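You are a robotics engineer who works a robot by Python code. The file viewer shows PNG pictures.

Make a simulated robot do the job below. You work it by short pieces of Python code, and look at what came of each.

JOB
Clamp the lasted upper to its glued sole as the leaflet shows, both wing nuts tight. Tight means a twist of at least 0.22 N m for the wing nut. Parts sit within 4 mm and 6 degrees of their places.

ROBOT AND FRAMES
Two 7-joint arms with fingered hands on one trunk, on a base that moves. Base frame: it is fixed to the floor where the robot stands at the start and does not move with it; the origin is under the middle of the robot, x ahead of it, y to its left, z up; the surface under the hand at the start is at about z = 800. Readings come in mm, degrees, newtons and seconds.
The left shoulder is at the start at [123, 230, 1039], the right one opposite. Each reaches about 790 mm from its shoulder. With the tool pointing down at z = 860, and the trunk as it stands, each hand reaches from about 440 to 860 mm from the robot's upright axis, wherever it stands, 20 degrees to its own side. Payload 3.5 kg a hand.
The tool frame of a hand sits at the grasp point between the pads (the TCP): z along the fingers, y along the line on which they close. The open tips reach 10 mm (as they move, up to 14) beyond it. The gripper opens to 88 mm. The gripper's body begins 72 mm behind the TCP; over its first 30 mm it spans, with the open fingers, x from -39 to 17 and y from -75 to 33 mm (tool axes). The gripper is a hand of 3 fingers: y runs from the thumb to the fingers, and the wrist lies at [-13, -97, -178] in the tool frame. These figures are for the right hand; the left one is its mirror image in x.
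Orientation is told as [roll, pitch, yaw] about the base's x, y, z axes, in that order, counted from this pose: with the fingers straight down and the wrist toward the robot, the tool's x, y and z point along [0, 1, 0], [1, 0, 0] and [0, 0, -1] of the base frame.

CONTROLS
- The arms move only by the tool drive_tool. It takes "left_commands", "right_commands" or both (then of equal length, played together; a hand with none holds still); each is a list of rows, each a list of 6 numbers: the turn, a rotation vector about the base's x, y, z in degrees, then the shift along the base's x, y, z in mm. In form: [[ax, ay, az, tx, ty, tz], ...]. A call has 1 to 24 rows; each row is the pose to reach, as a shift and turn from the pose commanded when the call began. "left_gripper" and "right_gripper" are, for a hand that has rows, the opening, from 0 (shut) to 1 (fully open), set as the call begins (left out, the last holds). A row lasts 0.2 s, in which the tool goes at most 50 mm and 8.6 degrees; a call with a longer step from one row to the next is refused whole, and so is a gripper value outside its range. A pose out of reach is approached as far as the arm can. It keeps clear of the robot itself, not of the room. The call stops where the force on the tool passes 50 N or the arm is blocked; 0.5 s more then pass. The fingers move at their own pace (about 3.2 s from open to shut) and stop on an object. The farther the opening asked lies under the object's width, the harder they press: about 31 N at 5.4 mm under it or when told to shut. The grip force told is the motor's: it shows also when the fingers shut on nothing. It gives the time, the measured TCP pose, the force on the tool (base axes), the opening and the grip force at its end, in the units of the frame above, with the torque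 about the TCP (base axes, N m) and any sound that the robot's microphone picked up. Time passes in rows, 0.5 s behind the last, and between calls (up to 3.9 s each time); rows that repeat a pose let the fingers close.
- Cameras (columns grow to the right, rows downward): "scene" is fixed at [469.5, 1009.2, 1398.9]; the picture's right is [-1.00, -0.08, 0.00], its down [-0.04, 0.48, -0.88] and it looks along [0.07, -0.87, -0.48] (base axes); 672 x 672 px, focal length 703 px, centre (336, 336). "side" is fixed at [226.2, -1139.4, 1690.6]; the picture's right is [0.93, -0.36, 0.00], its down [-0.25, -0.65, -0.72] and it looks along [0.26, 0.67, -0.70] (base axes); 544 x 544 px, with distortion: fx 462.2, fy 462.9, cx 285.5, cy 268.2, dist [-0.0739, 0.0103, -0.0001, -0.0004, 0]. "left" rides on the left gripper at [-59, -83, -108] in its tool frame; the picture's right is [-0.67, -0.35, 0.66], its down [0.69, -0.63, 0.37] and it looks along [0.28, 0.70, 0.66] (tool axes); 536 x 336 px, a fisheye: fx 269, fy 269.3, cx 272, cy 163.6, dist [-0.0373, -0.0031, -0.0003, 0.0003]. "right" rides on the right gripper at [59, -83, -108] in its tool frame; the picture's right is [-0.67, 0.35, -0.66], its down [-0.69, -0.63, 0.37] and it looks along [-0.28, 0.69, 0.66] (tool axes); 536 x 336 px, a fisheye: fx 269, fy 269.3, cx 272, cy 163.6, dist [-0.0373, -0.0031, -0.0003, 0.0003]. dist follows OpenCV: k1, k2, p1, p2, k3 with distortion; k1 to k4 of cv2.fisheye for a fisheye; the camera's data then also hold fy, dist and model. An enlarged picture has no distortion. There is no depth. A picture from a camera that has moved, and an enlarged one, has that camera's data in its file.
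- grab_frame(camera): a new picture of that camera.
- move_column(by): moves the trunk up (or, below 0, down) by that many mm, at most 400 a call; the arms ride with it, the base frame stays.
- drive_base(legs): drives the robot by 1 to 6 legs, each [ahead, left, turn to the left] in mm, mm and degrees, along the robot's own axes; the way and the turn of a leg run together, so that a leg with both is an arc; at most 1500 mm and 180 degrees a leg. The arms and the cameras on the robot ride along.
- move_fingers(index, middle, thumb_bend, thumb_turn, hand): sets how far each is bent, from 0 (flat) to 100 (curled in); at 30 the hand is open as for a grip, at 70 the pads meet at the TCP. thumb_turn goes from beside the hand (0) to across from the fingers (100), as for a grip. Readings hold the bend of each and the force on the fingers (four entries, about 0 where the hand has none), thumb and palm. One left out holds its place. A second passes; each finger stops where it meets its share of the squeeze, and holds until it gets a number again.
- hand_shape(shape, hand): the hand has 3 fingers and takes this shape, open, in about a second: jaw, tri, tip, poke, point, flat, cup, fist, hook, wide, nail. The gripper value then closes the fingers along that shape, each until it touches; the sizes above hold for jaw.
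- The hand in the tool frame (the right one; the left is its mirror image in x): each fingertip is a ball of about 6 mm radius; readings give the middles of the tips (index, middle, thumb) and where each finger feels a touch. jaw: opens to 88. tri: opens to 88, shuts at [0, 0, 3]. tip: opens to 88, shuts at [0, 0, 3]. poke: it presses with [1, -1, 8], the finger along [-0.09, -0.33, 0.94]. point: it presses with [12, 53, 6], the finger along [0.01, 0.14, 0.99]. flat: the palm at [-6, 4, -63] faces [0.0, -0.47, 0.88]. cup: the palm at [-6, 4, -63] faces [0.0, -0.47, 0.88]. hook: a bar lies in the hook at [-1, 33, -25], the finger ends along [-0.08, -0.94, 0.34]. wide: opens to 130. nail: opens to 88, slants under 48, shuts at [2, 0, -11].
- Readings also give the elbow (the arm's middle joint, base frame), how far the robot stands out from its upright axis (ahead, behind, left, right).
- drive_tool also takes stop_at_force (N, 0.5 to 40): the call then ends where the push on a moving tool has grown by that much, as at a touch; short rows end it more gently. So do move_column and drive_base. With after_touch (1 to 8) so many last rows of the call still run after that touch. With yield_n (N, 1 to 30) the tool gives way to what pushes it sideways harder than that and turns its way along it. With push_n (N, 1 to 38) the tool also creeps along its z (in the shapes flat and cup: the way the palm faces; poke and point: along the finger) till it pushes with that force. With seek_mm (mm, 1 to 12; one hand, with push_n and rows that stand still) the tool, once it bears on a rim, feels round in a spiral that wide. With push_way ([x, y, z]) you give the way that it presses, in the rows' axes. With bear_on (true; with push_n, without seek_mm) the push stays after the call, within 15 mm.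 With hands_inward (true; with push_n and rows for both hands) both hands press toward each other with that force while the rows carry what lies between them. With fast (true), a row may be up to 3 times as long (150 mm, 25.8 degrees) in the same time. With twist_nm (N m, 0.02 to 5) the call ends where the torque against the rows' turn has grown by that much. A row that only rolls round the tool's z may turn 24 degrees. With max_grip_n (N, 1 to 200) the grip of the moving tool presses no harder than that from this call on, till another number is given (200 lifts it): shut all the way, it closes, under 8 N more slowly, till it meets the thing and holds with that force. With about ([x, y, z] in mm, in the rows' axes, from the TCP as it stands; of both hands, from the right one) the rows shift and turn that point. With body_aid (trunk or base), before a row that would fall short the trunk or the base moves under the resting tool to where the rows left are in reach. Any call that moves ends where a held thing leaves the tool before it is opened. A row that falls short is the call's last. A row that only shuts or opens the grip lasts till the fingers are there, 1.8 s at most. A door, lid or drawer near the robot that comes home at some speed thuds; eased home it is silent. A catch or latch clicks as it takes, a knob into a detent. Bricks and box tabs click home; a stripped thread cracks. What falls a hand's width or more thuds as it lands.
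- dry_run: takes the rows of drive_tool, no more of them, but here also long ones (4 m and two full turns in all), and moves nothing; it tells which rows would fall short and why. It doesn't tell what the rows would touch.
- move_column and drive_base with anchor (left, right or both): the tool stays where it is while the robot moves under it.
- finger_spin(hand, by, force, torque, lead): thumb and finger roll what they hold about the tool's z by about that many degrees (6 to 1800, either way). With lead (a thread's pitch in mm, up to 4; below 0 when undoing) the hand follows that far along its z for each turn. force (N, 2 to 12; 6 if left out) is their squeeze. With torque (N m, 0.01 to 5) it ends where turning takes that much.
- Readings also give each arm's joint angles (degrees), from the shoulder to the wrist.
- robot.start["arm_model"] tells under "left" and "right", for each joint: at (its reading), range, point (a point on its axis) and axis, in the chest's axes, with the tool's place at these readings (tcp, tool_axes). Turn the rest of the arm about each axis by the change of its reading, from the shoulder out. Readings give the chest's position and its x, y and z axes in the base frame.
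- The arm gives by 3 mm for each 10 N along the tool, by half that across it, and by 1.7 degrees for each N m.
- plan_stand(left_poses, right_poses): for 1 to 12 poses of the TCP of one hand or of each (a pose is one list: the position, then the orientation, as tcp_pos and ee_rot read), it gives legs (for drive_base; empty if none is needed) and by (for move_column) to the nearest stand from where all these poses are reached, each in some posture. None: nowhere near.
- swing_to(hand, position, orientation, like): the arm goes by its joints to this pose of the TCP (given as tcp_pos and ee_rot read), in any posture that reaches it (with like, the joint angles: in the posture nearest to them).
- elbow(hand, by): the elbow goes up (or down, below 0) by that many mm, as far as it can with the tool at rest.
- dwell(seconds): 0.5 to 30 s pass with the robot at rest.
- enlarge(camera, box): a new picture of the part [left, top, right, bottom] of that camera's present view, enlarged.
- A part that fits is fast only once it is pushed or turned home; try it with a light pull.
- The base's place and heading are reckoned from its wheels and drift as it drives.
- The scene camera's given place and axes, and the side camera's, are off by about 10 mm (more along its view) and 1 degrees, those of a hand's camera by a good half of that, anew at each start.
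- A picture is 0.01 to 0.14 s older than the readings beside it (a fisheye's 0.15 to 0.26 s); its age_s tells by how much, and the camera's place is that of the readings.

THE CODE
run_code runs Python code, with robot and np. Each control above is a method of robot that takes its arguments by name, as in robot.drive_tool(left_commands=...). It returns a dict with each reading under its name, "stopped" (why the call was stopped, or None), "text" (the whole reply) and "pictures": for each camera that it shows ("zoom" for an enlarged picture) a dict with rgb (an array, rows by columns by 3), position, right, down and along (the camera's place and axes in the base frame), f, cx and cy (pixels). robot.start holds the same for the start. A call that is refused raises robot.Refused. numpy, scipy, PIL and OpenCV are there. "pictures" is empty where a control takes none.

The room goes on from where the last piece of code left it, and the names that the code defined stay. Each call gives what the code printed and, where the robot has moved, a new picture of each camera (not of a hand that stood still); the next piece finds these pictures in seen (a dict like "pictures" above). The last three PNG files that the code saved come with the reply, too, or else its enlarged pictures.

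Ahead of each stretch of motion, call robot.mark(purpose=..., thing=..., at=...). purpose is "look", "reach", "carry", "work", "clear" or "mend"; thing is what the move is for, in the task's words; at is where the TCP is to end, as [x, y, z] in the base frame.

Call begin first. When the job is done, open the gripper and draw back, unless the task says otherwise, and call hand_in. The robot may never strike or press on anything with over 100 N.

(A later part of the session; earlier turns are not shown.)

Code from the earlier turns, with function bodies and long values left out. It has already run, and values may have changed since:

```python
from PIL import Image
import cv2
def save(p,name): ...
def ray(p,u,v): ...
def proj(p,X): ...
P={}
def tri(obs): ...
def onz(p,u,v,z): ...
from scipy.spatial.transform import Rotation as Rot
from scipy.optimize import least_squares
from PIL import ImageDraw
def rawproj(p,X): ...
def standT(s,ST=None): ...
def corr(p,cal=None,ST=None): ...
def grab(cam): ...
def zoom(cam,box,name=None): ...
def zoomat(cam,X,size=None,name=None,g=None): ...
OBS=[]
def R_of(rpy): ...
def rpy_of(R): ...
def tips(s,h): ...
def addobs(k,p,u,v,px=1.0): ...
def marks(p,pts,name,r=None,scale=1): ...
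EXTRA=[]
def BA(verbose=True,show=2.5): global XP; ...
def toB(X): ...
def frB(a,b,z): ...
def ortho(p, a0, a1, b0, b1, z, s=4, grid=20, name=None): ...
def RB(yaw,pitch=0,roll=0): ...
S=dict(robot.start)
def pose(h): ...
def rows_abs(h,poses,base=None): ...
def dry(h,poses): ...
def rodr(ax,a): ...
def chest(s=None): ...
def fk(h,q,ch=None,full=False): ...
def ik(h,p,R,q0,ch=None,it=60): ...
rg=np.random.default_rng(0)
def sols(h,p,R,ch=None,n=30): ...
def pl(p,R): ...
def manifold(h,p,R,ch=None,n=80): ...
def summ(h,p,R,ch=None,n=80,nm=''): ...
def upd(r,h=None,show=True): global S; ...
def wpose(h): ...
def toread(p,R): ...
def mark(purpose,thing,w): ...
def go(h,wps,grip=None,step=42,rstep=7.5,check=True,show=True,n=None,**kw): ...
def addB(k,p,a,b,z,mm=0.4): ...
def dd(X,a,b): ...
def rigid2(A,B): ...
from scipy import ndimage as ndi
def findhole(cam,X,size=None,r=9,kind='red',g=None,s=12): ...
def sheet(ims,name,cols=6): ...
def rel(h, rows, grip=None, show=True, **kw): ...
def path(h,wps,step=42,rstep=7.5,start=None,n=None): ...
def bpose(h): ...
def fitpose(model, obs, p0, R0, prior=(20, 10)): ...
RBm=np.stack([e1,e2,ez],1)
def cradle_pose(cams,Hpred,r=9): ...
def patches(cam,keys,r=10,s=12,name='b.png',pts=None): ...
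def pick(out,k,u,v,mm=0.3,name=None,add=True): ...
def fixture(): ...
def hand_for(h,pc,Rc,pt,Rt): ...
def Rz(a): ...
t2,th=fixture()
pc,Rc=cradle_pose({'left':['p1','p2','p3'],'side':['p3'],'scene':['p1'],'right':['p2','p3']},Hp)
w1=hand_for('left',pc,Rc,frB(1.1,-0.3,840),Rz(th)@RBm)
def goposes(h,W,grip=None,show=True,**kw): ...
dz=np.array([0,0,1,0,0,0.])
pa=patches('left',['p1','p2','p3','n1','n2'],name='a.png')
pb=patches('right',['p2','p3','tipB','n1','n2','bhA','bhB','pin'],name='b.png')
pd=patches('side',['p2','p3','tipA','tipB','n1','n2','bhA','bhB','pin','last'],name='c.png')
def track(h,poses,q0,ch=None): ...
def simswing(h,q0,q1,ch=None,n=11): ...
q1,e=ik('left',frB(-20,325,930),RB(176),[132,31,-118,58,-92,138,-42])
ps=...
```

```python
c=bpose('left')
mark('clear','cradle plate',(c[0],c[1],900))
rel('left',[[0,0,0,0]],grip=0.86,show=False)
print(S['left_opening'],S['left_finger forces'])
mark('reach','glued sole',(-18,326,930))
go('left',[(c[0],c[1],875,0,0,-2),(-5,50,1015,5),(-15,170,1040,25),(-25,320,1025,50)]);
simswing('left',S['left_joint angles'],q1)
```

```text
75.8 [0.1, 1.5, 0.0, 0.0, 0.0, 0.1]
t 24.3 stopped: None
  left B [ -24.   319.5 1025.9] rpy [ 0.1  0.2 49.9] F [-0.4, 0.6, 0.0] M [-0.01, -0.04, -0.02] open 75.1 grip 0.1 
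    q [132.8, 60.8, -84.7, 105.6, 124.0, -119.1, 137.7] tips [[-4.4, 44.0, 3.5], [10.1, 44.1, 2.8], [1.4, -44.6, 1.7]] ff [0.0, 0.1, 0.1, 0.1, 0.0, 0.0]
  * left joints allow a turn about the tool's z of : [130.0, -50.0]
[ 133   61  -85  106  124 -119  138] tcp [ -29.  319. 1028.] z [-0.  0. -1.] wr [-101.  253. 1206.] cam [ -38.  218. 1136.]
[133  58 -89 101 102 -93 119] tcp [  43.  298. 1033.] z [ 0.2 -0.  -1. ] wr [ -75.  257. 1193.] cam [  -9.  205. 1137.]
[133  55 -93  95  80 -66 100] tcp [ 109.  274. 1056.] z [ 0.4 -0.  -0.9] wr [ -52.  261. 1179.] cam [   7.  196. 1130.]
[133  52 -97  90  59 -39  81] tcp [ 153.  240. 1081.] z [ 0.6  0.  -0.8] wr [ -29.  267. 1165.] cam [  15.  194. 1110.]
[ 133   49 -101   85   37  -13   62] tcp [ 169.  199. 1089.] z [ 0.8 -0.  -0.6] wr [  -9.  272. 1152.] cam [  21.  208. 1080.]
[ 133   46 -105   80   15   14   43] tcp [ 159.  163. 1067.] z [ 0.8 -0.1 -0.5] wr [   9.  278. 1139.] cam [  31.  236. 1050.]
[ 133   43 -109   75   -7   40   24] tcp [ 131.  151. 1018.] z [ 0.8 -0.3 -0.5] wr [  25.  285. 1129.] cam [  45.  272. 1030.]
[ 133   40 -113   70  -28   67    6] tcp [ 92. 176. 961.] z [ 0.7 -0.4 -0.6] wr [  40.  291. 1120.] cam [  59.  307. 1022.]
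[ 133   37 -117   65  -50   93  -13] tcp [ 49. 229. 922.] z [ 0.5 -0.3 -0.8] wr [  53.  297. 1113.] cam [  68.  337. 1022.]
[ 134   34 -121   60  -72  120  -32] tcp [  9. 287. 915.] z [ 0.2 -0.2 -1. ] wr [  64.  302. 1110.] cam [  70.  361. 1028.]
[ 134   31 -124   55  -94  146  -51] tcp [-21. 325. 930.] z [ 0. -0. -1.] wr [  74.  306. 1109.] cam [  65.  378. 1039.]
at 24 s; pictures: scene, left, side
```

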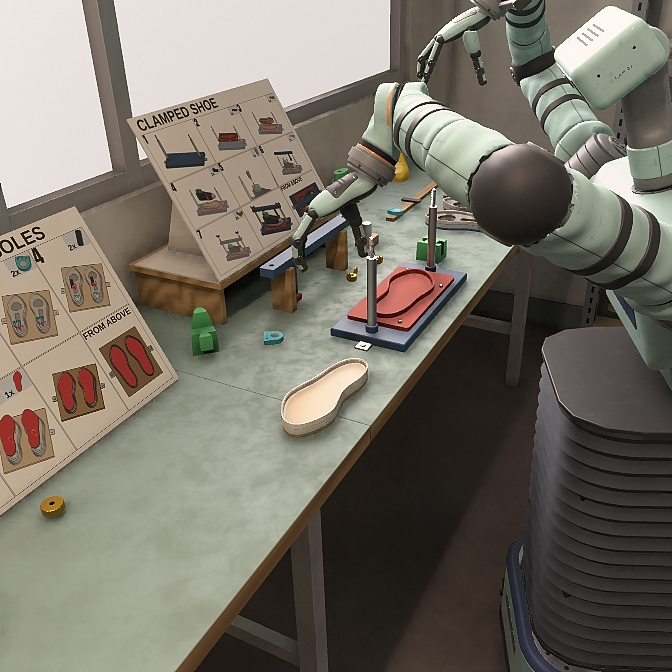

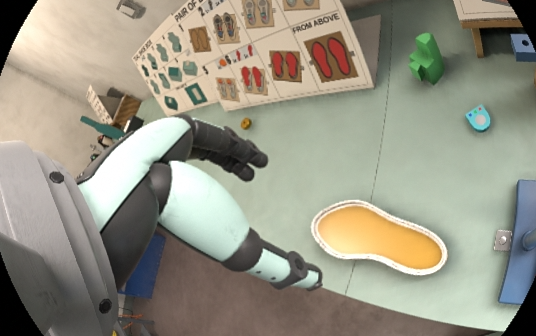

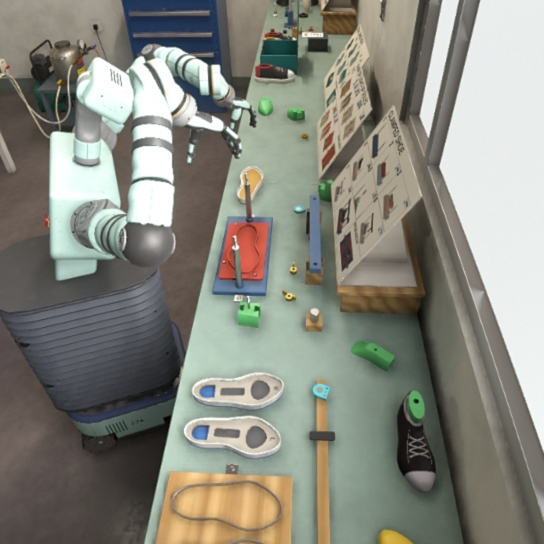

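```python
P['l9']=zoomat('left',frB(-18,337,824),160)
P['r9']=zoomat('right',frB(0,0,833),150)
P['s9']=zoom('scene',[268,340,380,452])
i1=ortho(P['l9'],-70,40,225,450,824,s=5,grid=10,name='a.png')
i2=ortho(P['s9'],-70,40,225,450,824,s=5,grid=10,name='b.png')
i3=ortho(P['r9'],-65,65,-125,125,833,s=5,grid=10,name='c.png')
```

```text
at 24 s; pictures: a.png, b.png, c.png
```

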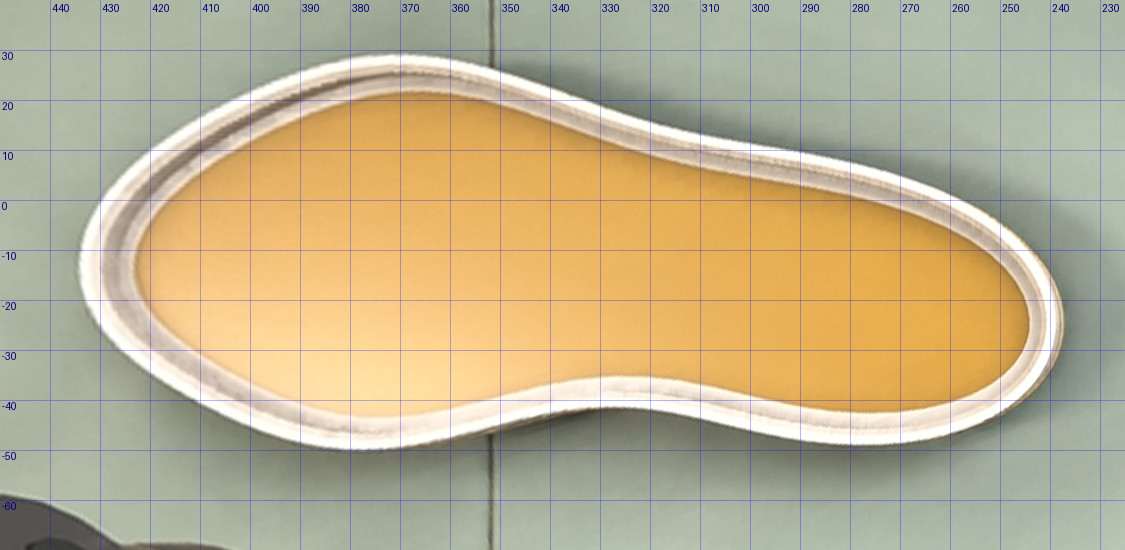

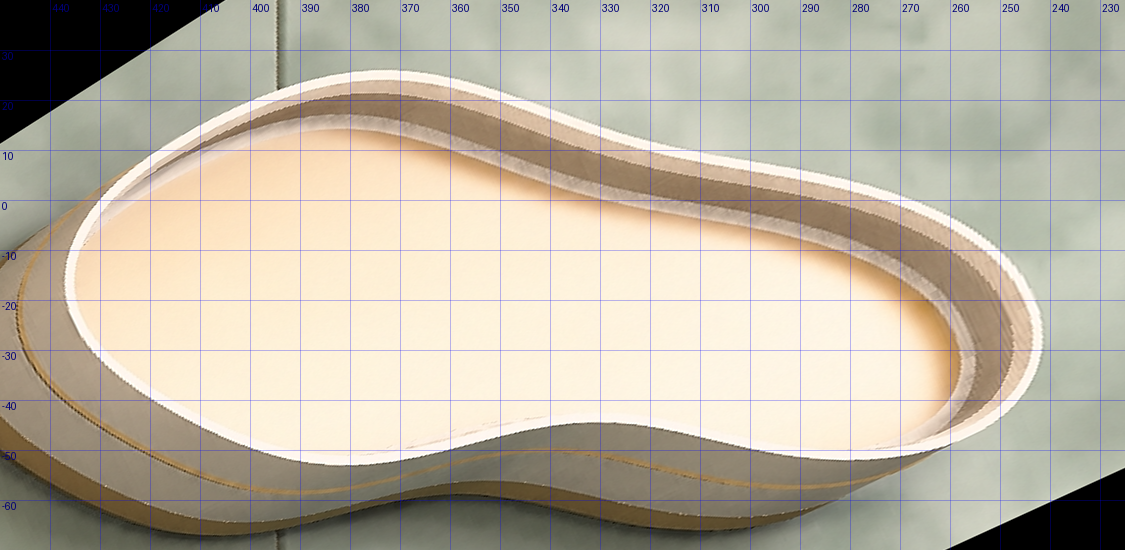

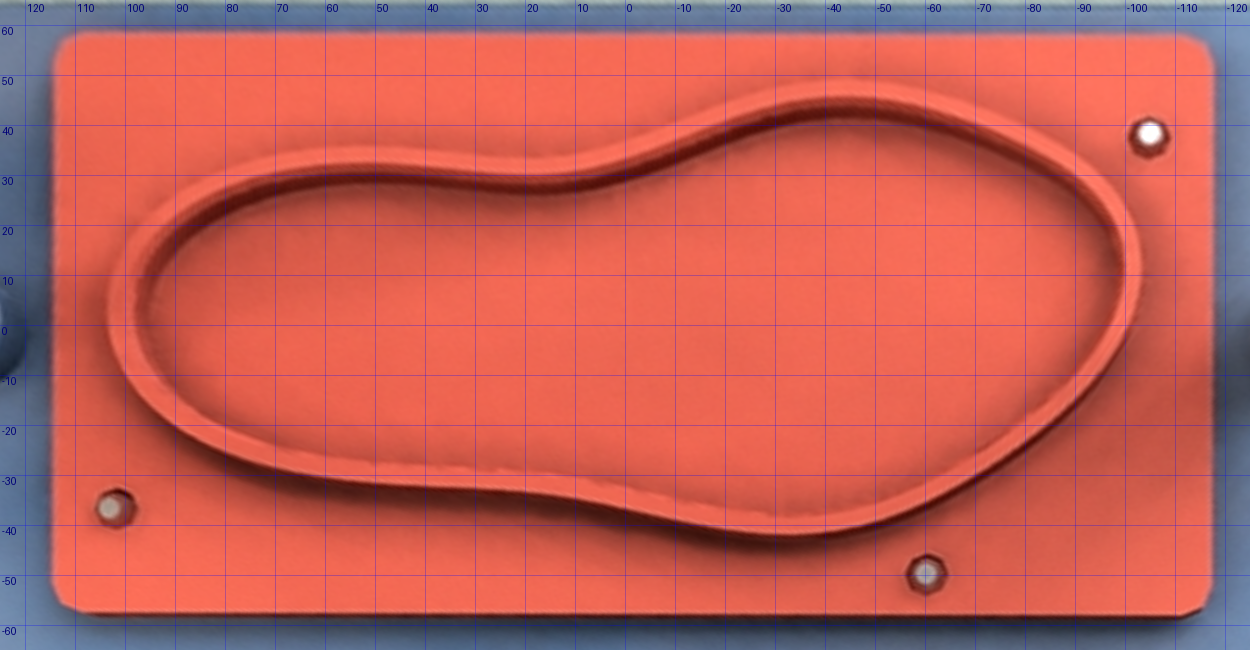

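```python
from scipy.spatial import cKDTree
from scipy.interpolate import splprep,splev
def resamp(C,n=300,sm=None):
    tck,u=splprep(C.T,s=(sm if sm is not None else len(C)*0.01),per=1);D=np.array(splev(np.linspace(0,1,4000),tck)).T
    L=np.r_[0,np.cumsum(np.linalg.norm(np.diff(D,axis=0),axis=1))];t=np.linspace(0,L[-1],n,endpoint=False)
    C=np.stack([np.interp(t,L,D[:,i]) for i in(0,1)],1);T=np.roll(C,-1,0)-np.roll(C,1,0);T/=np.linalg.norm(T,axis=1)[:,None];N=np.c_[T[:,1],-T[:,0]]
    if np.mean(np.sum(N*(C-C.mean(0)),1))<0: N=-N
    return C,N
A=np.asarray(ortho(P['l9'],-70,40,225,450,821.5,s=5,grid=0)).astype(int)
m=ndi.binary_fill_holes(A[...,0]>218);lab,_=ndi.label(m);m=lab==lab[270,560]
cn=max(cv2.findContours(m.astype(np.uint8),cv2.RETR_EXTERNAL,cv2.CHAIN_APPROX_NONE)[0],key=len)[::6,0]
SC,SN=resamp(np.c_[40-(cn[:,1]+.5)/5,450-(cn[:,0]+.5)/5])
sc0=np.array([-14.,336.])
SM=-(SC-sc0);SMN=-SN   # model, toe toward -b
def place(M,x): 
    c,s=np.cos(np.radians(x[2])),np.sin(np.radians(x[2]));return M@np.array([[c,s],[-s,c]])+x[:2]
# cradle rim outer edge points picked in the right-camera view (px at 5/mm)
px=np.array([(108,310),(130,238),(200,180),(275,154),(365,147),(450,152),(545,158),(625,143),(725,103),(845,79),(975,103),(1075,155),(1142,268),(1110,357),(1025,443),(925,506),(790,535),(675,521),(575,497),(475,488),(375,485),(275,470),(175,421)],float)
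CR=np.c_[65-px[:,1]/5,125-px[:,0]/5]
def icp(M,N,pts,x0):
    def f(x):
        C=place(M,x);Nn=place(N,[0,0,x[2]]);i=cKDTree(C).query(pts)[1];return np.sum((pts-C[i])*Nn[i],1)-x[3]
    s=least_squares(f,x0,loss='soft_l1',f_scale=.5);return s.x,s.fun
xc,res=icp(SM,SMN,CR,[0,0,7,5.5]);print(xc,res)
def drawB(im,C,a1,b1,s,col=(0,255,255)):
    ImageDraw.Draw(im).line([((b1-b)*s,(a1-a)*s) for a,b in np.r_[C,C[:1]]],fill=col);return im
im=ortho(P['r9'],-65,65,-125,125,833,s=5,grid=0);drawB(im,place(SM+SMN*xc[3],xc),65,125,5);drawB(im,place(SM,xc),65,125,5,(255,255,255)).save('a.png')
for b in(305,312,318,322,326,332):
    i=np.where(np.abs(SC[:,1]-b)<1.0)[0];print(b,[(round(SC[j,0],1),round(np.degrees(np.arctan(SN[j,1]/SN[j,0])),1)) for j in i])
```

```text
[2.4 0.8 7.1 5.3] [-0.6  0.2  0.   0.2 -0.   0.  -0.  -0.3  0.1  0.2  0.4 -0.3 -0.2 -0.4 -0.1  0.5  0.1  0.2 -0.3 -0.   0.5  0.5 -1.2]
305 [(np.float64(-45.0), np.float64(-13.1)), (np.float64(12.0), np.float64(-10.2))]
312 [(np.float64(-43.3), np.float64(-12.3)), (np.float64(13.5), np.float64(-12.1))]
318 [(np.float64(-42.1), np.float64(-9.5)), (np.float64(14.9), np.float64(-14.6))]
322 [(np.float64(-41.5), np.float64(-6.1)), (np.float64(-41.7), np.float64(-7.4)), (np.float64(16.2), np.float64(-16.8))]
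326 [(np.float64(-41.3), np.float64(-3.1)), (np.float64(17.1), np.float64(-18.0)), (np.float64(17.6), np.float64(-18.5))]
332 [(np.float64(-41.3), np.float64(3.6)), (np.float64(19.1), np.float64(-19.5)), (np.float64(19.6), np.float64(-19.7))]
at 24 s; pictures: a.png
```

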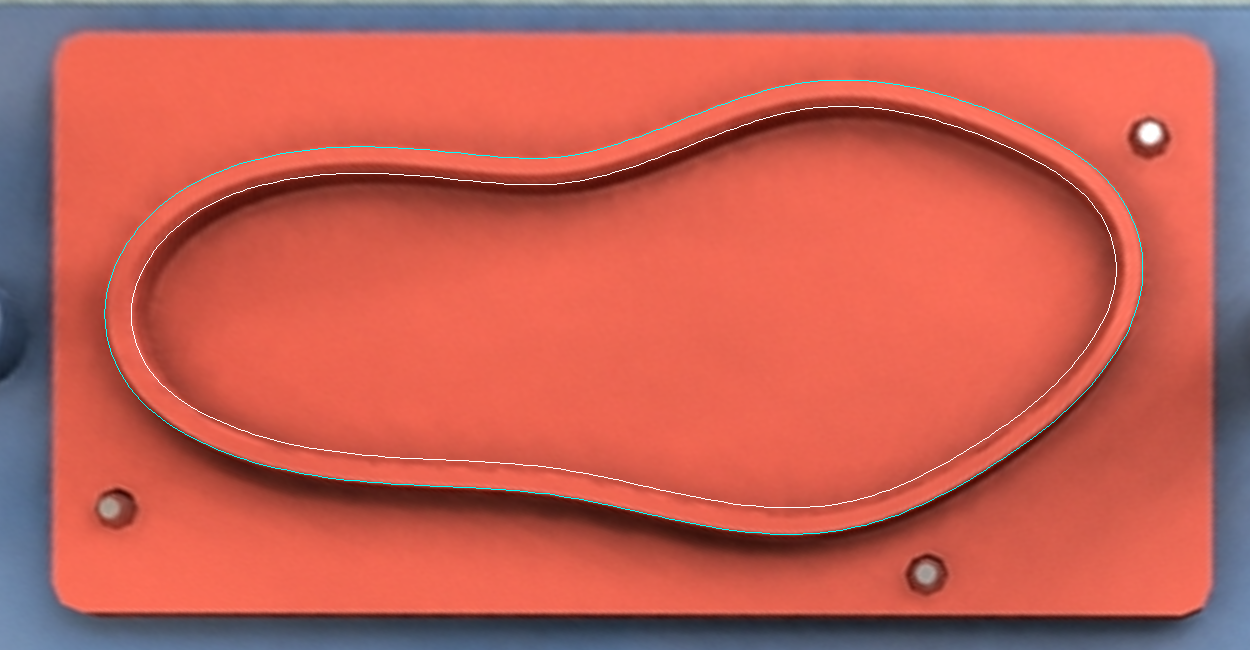

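```python
tp=frB(-14,318,925);tR=RB(170)
q1,e=ik('left',tp,tR,[134,31,-124,55,-93,146,-51]);print(q1,e)
mark('reach','glued sole',(-14,318,820.5))
r=upd(robot.swing_to(hand='left',position=[float(x) for x in tp],orientation=[float(x) for x in rpy_of(tR)],like=[float(x) for x in q1]),'left')
```

```text
[ 133.8   28.1 -125.6   53.4  -94.8  145.8  -56.2] 0.004922618060062815
t 29.0 stopped: None
  left B [-12.5 317.6 925. ] rpy [  0.1  -0.3 170.1] F [-0.3, 0.7, -0.2] M [-0.03, 0.0, 0.01] open 73.5 grip 0.0 
    q [134.7, 29.1, -125.5, 55.5, -93.6, 144.9, -54.6] tips [[-4.9, 43.0, 3.1], [9.3, 43.8, 4.8], [-0.4, -43.2, 2.1]] ff [0.0, 0.1, 0.0, 0.1, 0.1, 0.0]
at 29 s; pictures: scene, left, side
```

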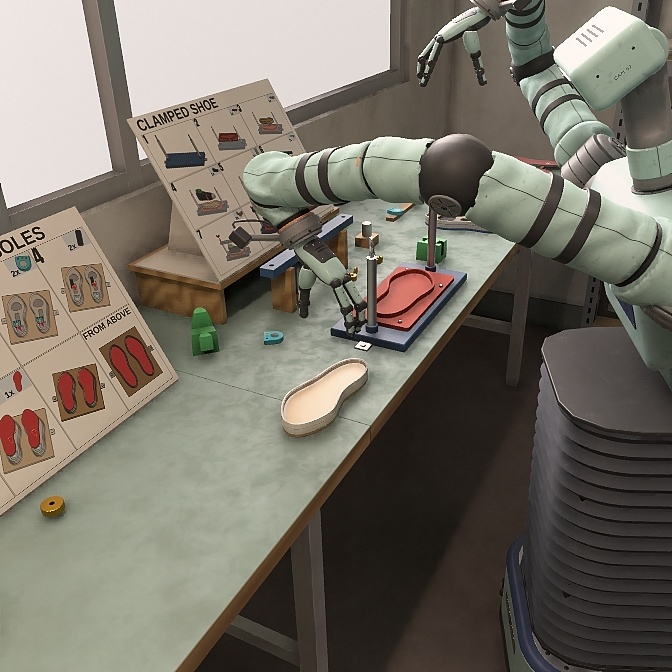

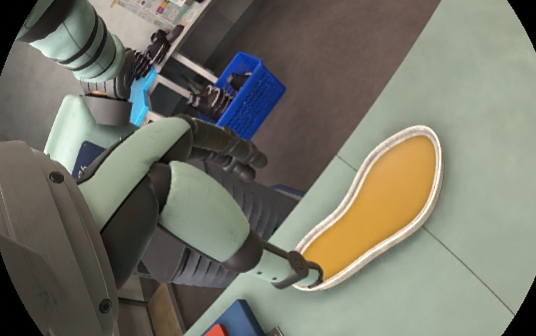

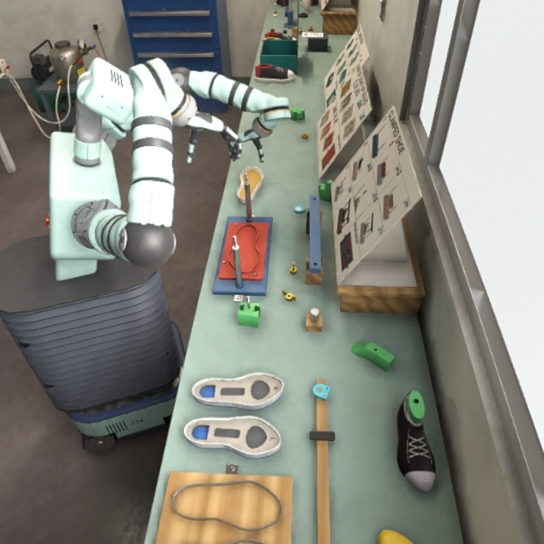

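```python
wp=[(-14,318,820.5,170),(-14,318,860,170),(-16,316,920,140),(-18,314,980,100),(-20,300,1025,60),(-5,190,1035,15),(0,18,1030,-3),(0,18,845,-3)]
r=dry('left',[(frB(*w[:3]),RB(w[3])) for w in wp])
p=zoomat('left',frB(-18,337,821.5),180);drawB(ortho(p,-70,40,225,450,821.5,s=5,grid=10),SC,40,450,5).save('a.png')
if 'every row' in r['text']:
    go('left',[(-14.3,318,820.6,170)],step=32)
    p=zoomat('scene',frB(-14,318,821.5));marks(p,tips(S,'left'),'b.png',6)
```

```text
every row is in reach
left fingertips at the last pose, as now bent (base frame): [[499.0, -182.0, 842.0], [506.0, -170.0, 841.0], [423.0, -140.0, 843.0]]
t 30.6 stopped: None
  left B [-14.2 316.5 821.1] rpy [ -0.3   0.  170. ] F [0.0, 0.2, 0.0] M [0.03, -0.02, 0.0] open 73.5 grip 0.1 
    q [122.4, 29.0, -118.1, 59.2, -92.0, 128.6, -37.2] tips [[-4.9, 43.0, 3.1], [9.3, 43.8, 4.8], [-0.4, -43.2, 2.1]] ff [0.0, 0.1, 0.0, 0.1, 0.1, 0.1]
  * left joints allow a turn about the tool's z of : [190.0, -150.0]
at 31 s; pictures: scene, left, side, a.png, b.png
```

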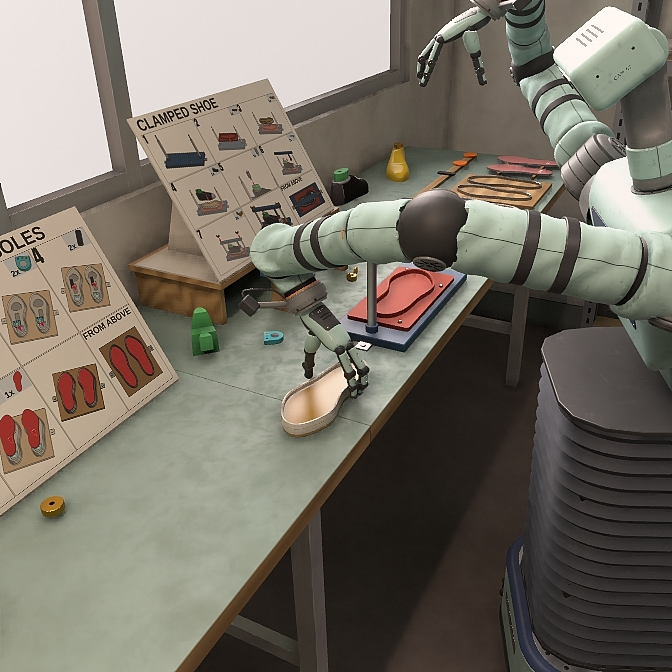

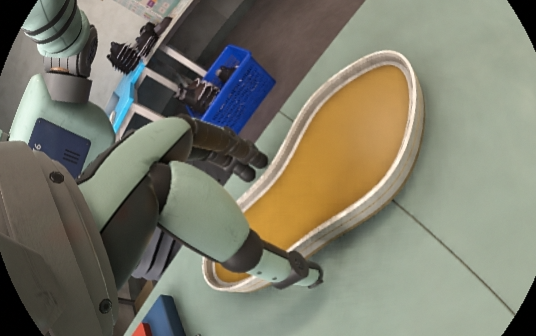

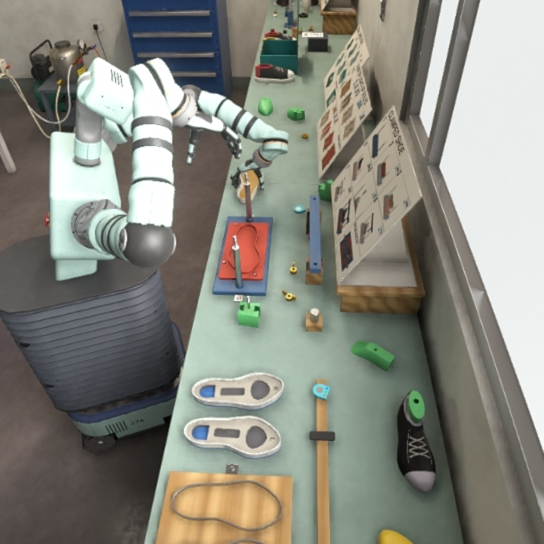

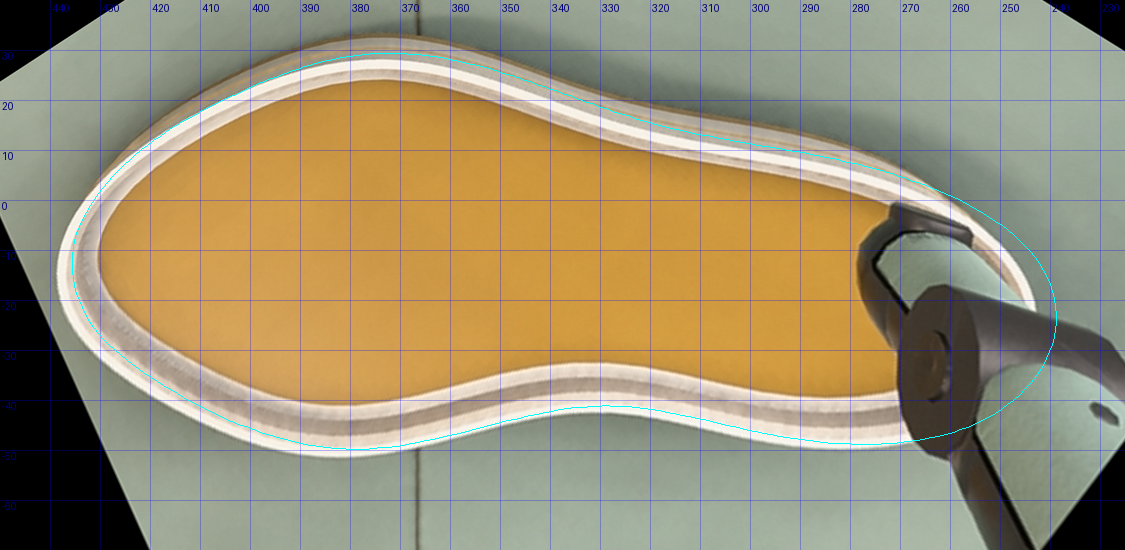

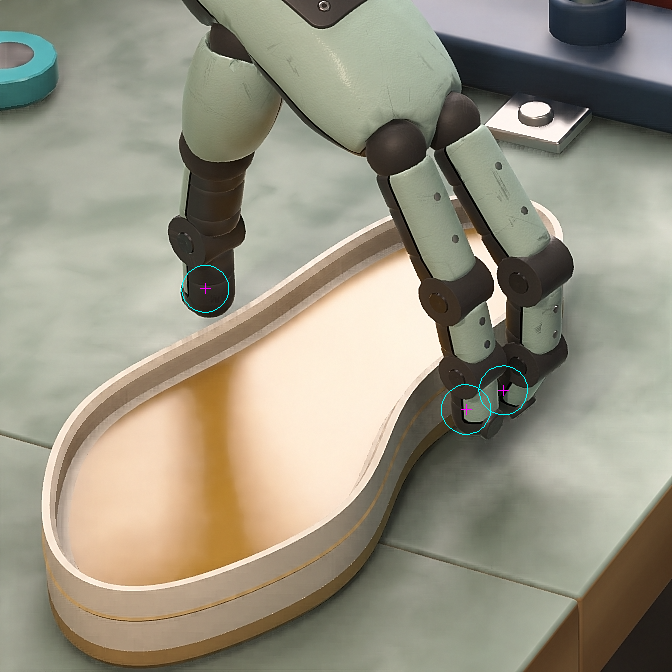

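```python
from scipy.optimize import minimize
def gray(p,sig=1.0,ch=None):
    A=np.asarray(p['rgb']).astype(float);return ndi.gaussian_filter(A.min(2) if ch is None else A@np.array(ch),sig)
def samp(G,q,X):
    uv=rawproj(q,X)-0.5;return ndi.map_coordinates(G,[uv[:,1],uv[:,0]],order=1,mode='nearest')
def solefit(pics,p0,R0,dof=(0,1,5),rng=3):
    qs=[corr(p) for p in pics];dof=list(dof)
    def T(y):
        x=np.zeros(6);x[dof]=y;return p0+RBm@x[:3],RBm@Rot.from_rotvec(x[3:],degrees=True).as_matrix()@RBm.T@R0
    y=np.zeros(len(dof))
    for sig,off in((3,1.6),(1.5,1.0),(0.8,0.6)):
        Gs=[gray(p,sig) for p in pics];Mi=np.c_[SM-min(off,1.1)*SMN,np.zeros(len(SM))];Mo=np.c_[SM+off*SMN,np.zeros(len(SM))]
        def f(y):
            p,R=T(y);return -sum(np.mean(np.tanh((samp(G,q,p+Mi@R.T)-samp(G,q,p+Mo@R.T))/60)) for G,q in zip(Gs,qs))
        if sig==3:
            c=[rg.uniform(-1,1,len(dof))*np.where(np.array(dof)<3,rng,rng*.7) for i in range(400)]+[y];y=min(c,key=f)
        s=minimize(f,y,method='Powell');y=s.x
    return T(y)+(-s.fun/len(pics),)
def drawM(p,pp,R,M=None,col=(0,255,255),im=None):
    M=SM if M is None else M
    if M.shape[1]==2: M=np.c_[M,np.zeros(len(M))]
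    im=im or Image.fromarray(np.asarray(p['rgb']).astype(np.uint8));uv=rawproj(corr(p),pp+M@R.T);d=ImageDraw.Draw(im)
    for u,v in uv[::2]: d.point([u,v],fill=col);d.point([u+1,v],fill=col)
    return im
def showp(p,R): return toB(p),Rot.from_matrix(RBm.T@R).as_euler('xyz',degrees=True)
pl2=zoomat('left',frB(-14,345,821.5),260)
ims=[]
for nm,pp,sg in(('l2',P['l2'],.6),('l9',P['l9'],.7),('s9',P['s9'],.2),('now',pl2,.6),('side',P['d3'],.4)):
    a,b,c=solefit([pp],frB(-14,337,821.5),Rz(180)@RBm);print(nm,showp(a,b),round(c,2));ims.append(drawM(pp,a,b))
    for i,m in enumerate(([0,-60,0],[8,60,0])): addB('sole%d'%i,pp,*toB(a+b@np.array(m,float)),sg)
sheet(ims,'a.png',3)
BA(verbose=['sole0','sole1','p1','p2','p3'])
rel('left',[[0,-0.5,0.5,-0.6]]*3,grip=0.0,max_grip_n=20);
```

```text
l2 (array([-16. , 336.8, 821.5]), array([   0.,    0., -180.])) 0.87
l9 (array([-14. , 336.1, 821.5]), array([  0.,   0., 180.])) 0.9
s9 (array([-15.3, 334.7, 821.5]), array([   0. ,    0. , -179.9])) 0.83
now (array([-11.8, 337.6, 821.5]), array([  0. ,   0. , 179.1])) 0.37
side (array([-16.5, 338.8, 821.5]), array([   0. ,    0. , -179.9])) 0.6
scene [ 7.56  5.49  8.65 -0.24 -1.4   1.2 ] +- [1.71 1.69 1.35 0.09 0.1  0.08]
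side [-3.78 -5.28 -3.1   0.14 -0.32 -0.54] +- [1.52 1.32 2.47 0.06 0.07 0.09]
left [ 2.93 -0.61 -9.04 -0.07 -0.39  0.32] +- [0.47 0.46 0.58 0.08 0.09 0.09]
right [-1.89 -2.18 11.96  0.32  0.42 -0.  ] +- [0.68 0.68 0.92 0.11 0.12 0.1 ]
p1 [465.3 -66.4 827.3] +- [0.5 0.5 0.7]  res mm sc:0.5 si:0.1 ri:0.9 le:0.1 le:0.6
p2 [ 389.7 -213.9  827.3] +- [0.5 0.4 0.7]  res mm sc:0.8 si:0.2 ri:1.5 le:0.2 le:0.2 ri:0.1 si:0.2
p3 [ 454.8 -289.9  827.4] +- [0.6 0.5 0.7]  res mm sc:0.8 si:0.4 ri:1.2 le:0.3 ri:0.1 si:0.1
sole0 [596.7 195.1 821.8] +- [0.5 0.5 0.6]  res mm le:0.5 le:0.9 sc:0.5 le:1.9 si:0.7
sole1 [543.3  87.8 821.9] +- [0.5 0.4 0.6]  res mm le:0.3 le:0.9 sc:0.3 le:0.7 si:0.4
t 32.4 stopped: None
  left B [-14.5 316.7 820.8] rpy [ -0.3   0.  170. ] F [1.1, -0.9, 2.0] M [0.02, 0.02, 0.03] open 48.4 grip 20.0 
    q [122.4, 29.2, -118.0, 59.4, -92.0, 128.5, -37.1] tips [[-5.1, 31.2, 3.2], [8.6, 31.9, 3.4], [0.5, -32.0, 3.4]] ff [13.0, 6.4, 0.0, 0.0, 20.1, 0.1]
  * left_mean force : [0.25, -0.69, 1.03]
  * left_touch : [[-6.8, 27.8, 2.8], [8.2, 28.3, 2.8], [-0.1, -28.2, 3.3]]
  * right_mean force : [-0.27, -0.23, 0.29]
  * left joints allow a turn about the tool's z of : [190.0, -150.0]
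at 32 s; pictures: scene, left, side
```

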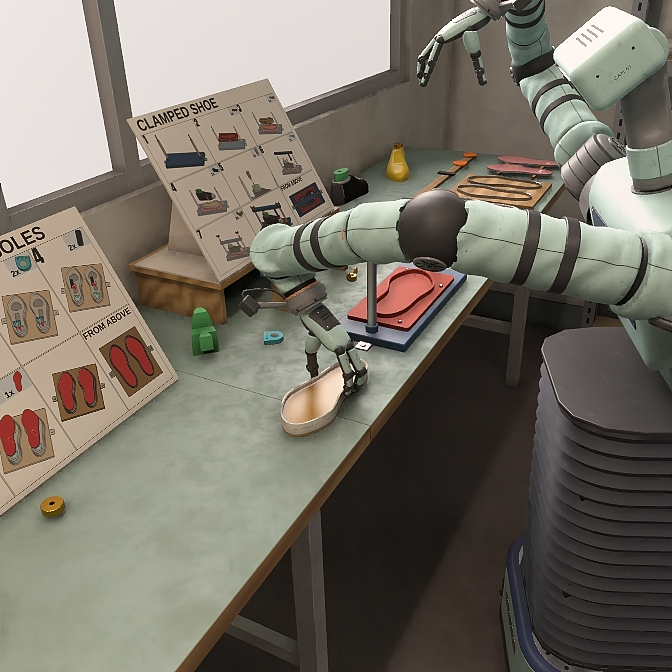

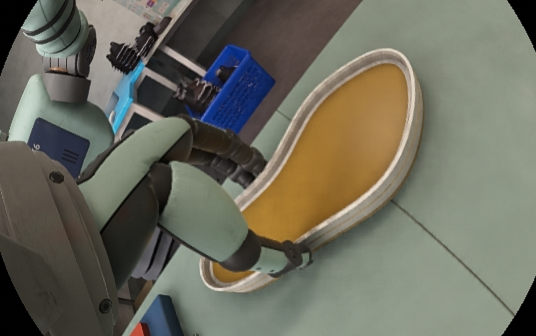

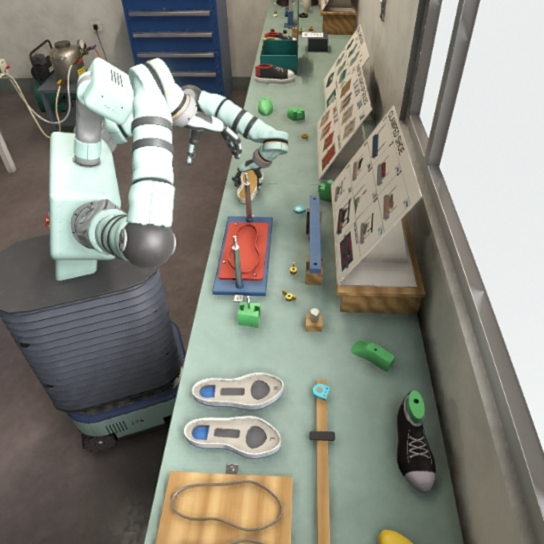

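```python
OBS[:]=[o for o in OBS if not(o[0].startswith('sole') and (o[1] is pl2 or o[1] is P['d3']))]
BA(verbose=['sole0','sole1','p1','p2','p3'])
ps_=zoom('scene',[268,340,380,452]);pS,RS,sc=solefit([ps_],frB(-14.5,336,821.5),Rz(181)@RBm);print(showp(pS,RS),sc)
pG,RG=wpose('left');SoleT=(RG.T@(pS-pG),RG.T@RS)
w=hand_for('left',pS,RS,frB(xc[0],xc[1],867),Rz(xc[2])@RBm);print(w)
c=bpose('left')
mark('carry','glued sole',(w[0],w[1],844))
go('left',[(c[0],c[1],850,168),(-16,316,915,140),(-18,314,975,100),(-20,290,1022,60),(-5,170,1035,18),(w[0],w[1]+6,1018,w[3]+1),(w[0],w[1],960,w[3]),w],step=42,rstep=8);
```

```text
scene [ 6.17  4.32  8.63 -0.28 -1.26  1.08] +- [1.74 1.7  1.35 0.09 0.1  0.09]
side [-3.42 -4.66 -1.31  0.17 -0.42 -0.38] +- [1.53 1.32 2.57 0.06 0.07 0.1 ]
left [ 3.35 -0.42 -9.99 -0.12 -0.38  0.4 ] +- [0.49 0.52 0.63 0.09 0.09 0.1 ]
right [-1.68 -2.32 11.43  0.22  0.29  0.02] +- [0.68 0.67 0.93 0.12 0.13 0.11]
p1 [464.  -66.2 828. ] +- [0.6 0.6 0.7]  res mm sc:0.2 si:0.2 ri:0.9 le:0.2 le:0.8
p2 [ 388.4 -213.4  828. ] +- [0.6 0.6 0.7]  res mm sc:0.7 si:0.3 ri:1.4 le:0.2 le:0.3 ri:0.2 si:0.1
p3 [ 453.2 -289.4  828. ] +- [0.7 0.6 0.7]  res mm sc:0.7 si:0.4 ri:1.2 le:0.2 ri:0.1 si:0.0
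sole0 [595.2 195.  822.3] +- [0.6 0.7 0.7]  res mm le:0.6 le:1.5 sc:0.2
sole1 [541.9  87.5 822.3] +- [0.6 0.7 0.8]  res mm le:0.6 le:1.3 sc:0.2
(array([-14.4, 335.2, 821.5]), array([   0. ,    0. , -179.9])) 0.5879491549768353
[  0.3  19.2 866.3  -2.9   0.   -0.3]
t 39.4 stopped: None
  left B [ -0.4  21.1 865.1] rpy [ 0.   0.5 -3. ] F [0.3, -0.5, -0.8] M [0.0, -0.03, -0.02] open 47.2 grip 19.8 
    q [138.3, 20.6, -101.2, 100.5, -122.9, 65.0, -103.2] tips [[-5.1, 31.2, 3.2], [8.6, 31.9, 3.4], [0.5, -32.0, 3.4]] ff [13.2, 6.6, 0.0, 0.1, 19.9, 0.0]
  * left_touch : [[-6.0, 27.8, 2.6], [9.0, 27.7, 3.5], [-0.8, -27.5, 2.4]]
  * left joints allow a turn about the tool's z of : [50.0, -20.0]
at 39 s; pictures: scene, left, side, 230_zoom.png
```

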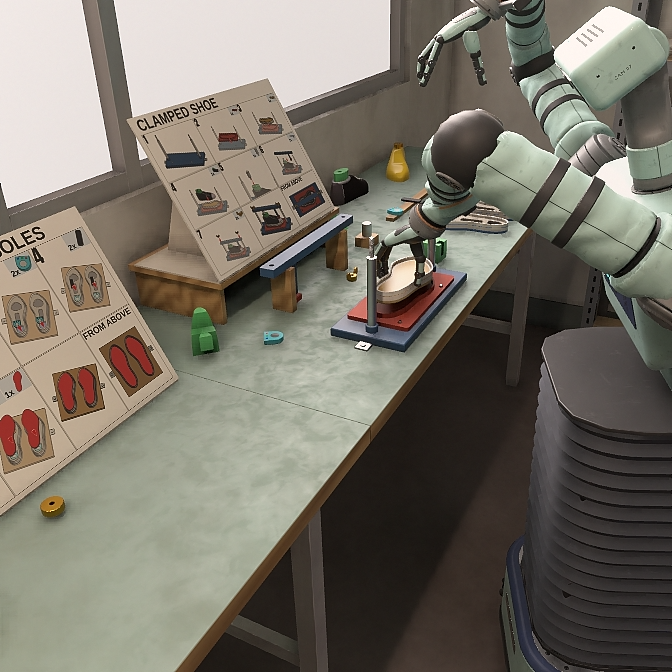

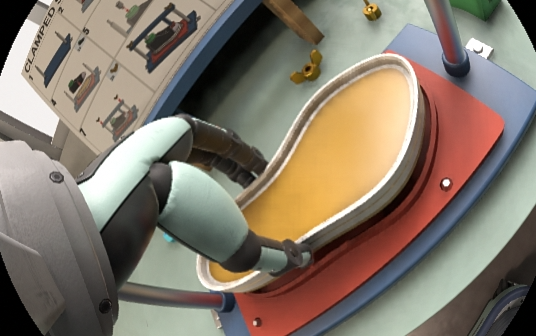

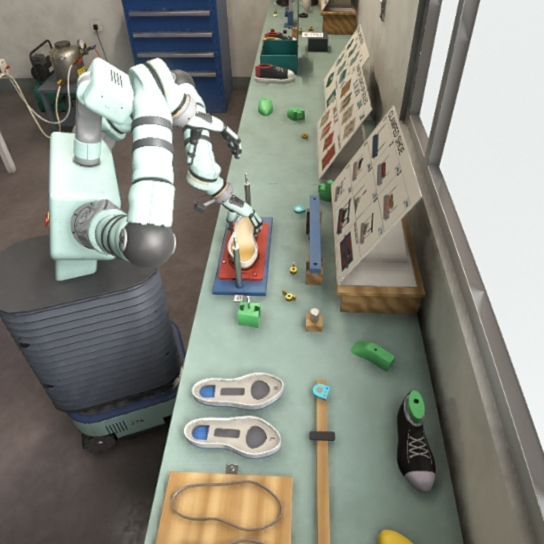

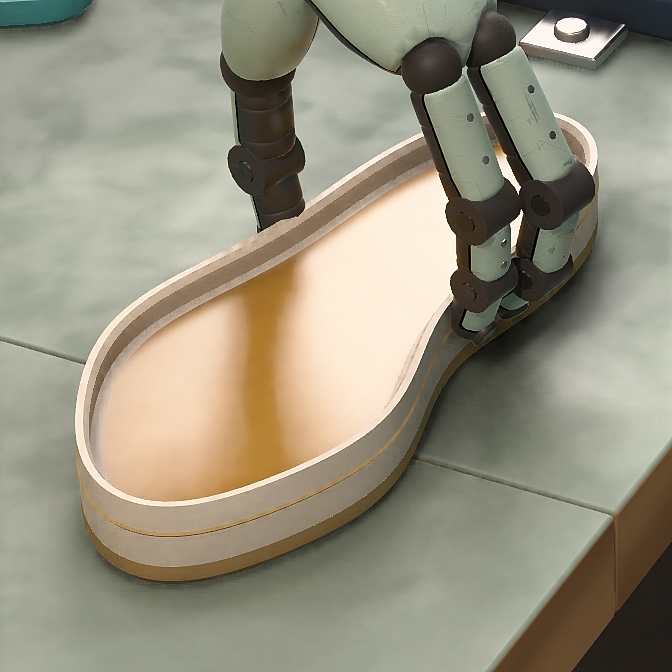

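```python
pG,RG=wpose('left');pS0=pG+RG@SoleT[0];RS0=RG@SoleT[1];print(showp(pS0,RS0))
pics=[zoomat('right',pS0-[0,0,10],150),zoomat('scene',pS0-[0,0,10],90),zoomat('side',pS0-[0,0,10],70)]
pS,RS,sc=solefit(pics,pS0,RS0,dof=range(6));print(showp(pS,RS),sc)
sheet([drawM(p,frB(xc[0],xc[1],833),Rz(xc[2])@RBm,SM+SMN*xc[3],(255,255,0),drawM(p,pS,RS)) for p in pics],'a.png')
```

```text
(array([  1.7,   2.7, 865.7]), array([0.4, 0.4, 7.1]))
(array([  1.6,   0.5, 867.4]), array([ 2.8, -0.8,  7.8])) 0.44832579734912487
at 39 s; pictures: none, as the robot has not moved
```

View /workdir/runs/start0/a.png

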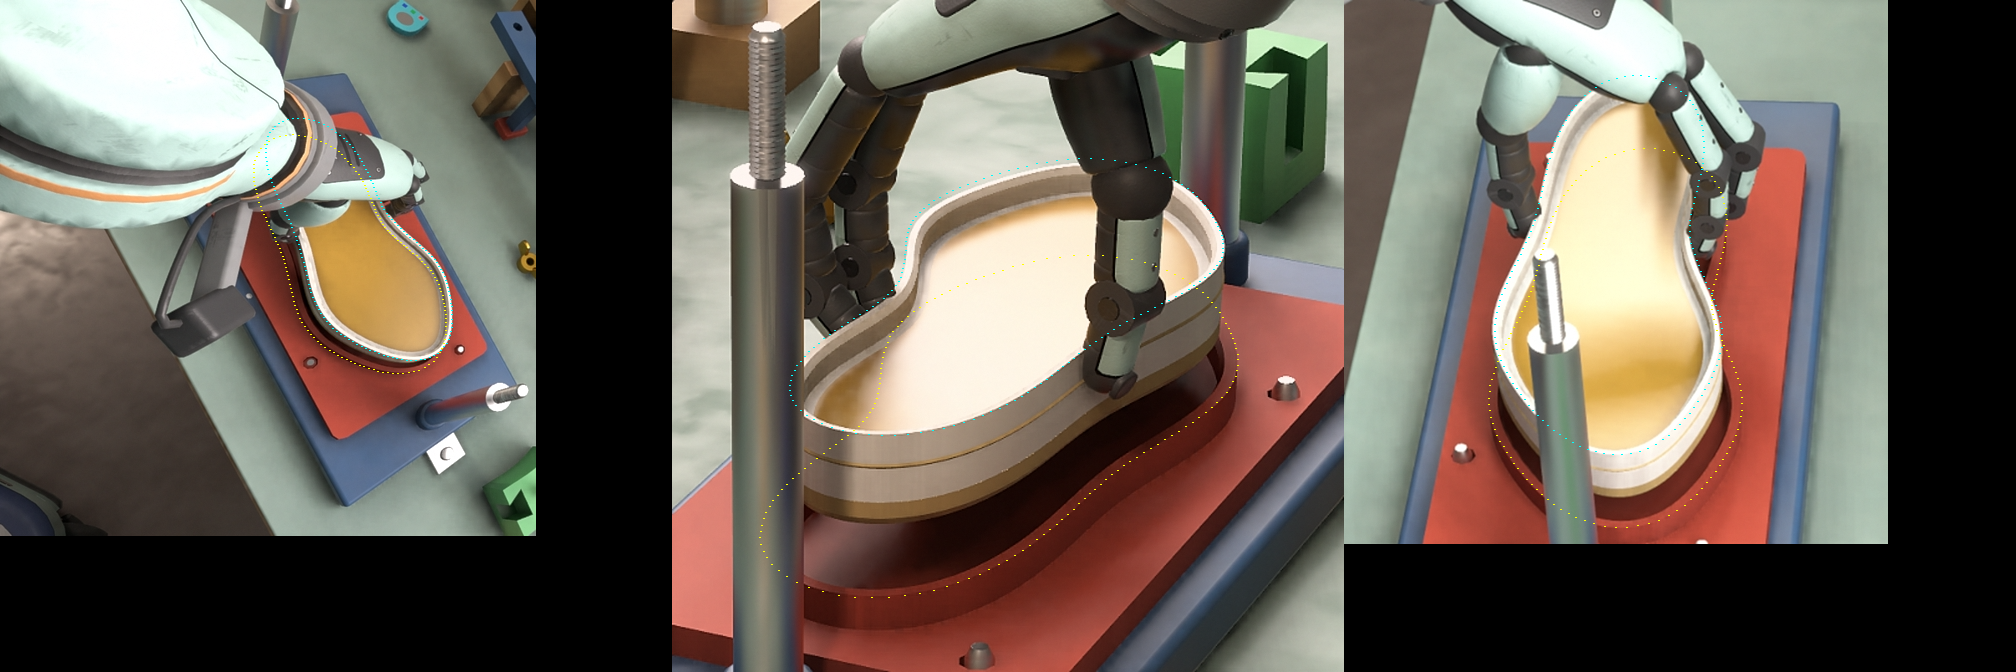

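```python
pl3=zoomat('left',pS0+[-10,-25,0],260)
best=None
for t in(2.5,3.5,4.5):
    R0_=RBm@Rot.from_euler('xyz',[t,0,7.3],degrees=True).as_matrix()
    a,b,c=solefit(pics+[pl3],frB(1.6,1,866),R0_,dof=range(6),rng=1.2);print(showp(a,b),c)
    if best is None or c>best[2]: best=(a,b,c)
pS,RS,_=best
for p in pics+[pl3]:
    a,b,c=solefit([p],pS,RS,rng=1);print(p['cam'],showp(a,b),round(c,2))
sheet([drawM(p,frB(xc[0],xc[1],833),Rz(xc[2])@RBm,SM+SMN*xc[3],(255,255,0),drawM(p,pS,RS)) for p in pics+[pl3]],'a.png',2)
```

```text
(array([  1.6,   0.9, 867.1]), array([ 3.1, -0.3,  7.7])) 0.4832450788600342
(array([  1.6,   0.9, 867.1]), array([ 3.1, -0.3,  7.7])) 0.48324464228108754
(array([  1.6,   0.9, 867.1]), array([ 3.1, -0.3,  7.7])) 0.48324229804365565
right (array([  2.9,   0.6, 867.1]), array([ 3.1, -0.3,  7.5])) 0.57
scene (array([  1. ,   0.8, 867.1]), array([ 3.1, -0.3,  7.3])) 0.6
side (array([  1.3,   1.3, 867.1]), array([ 3.1, -0.3,  7.1])) 0.58
left (array([  1.6,   1.2, 867.1]), array([ 3.1, -0.3,  7.5])) 0.67
at 39 s; pictures: a.png
```

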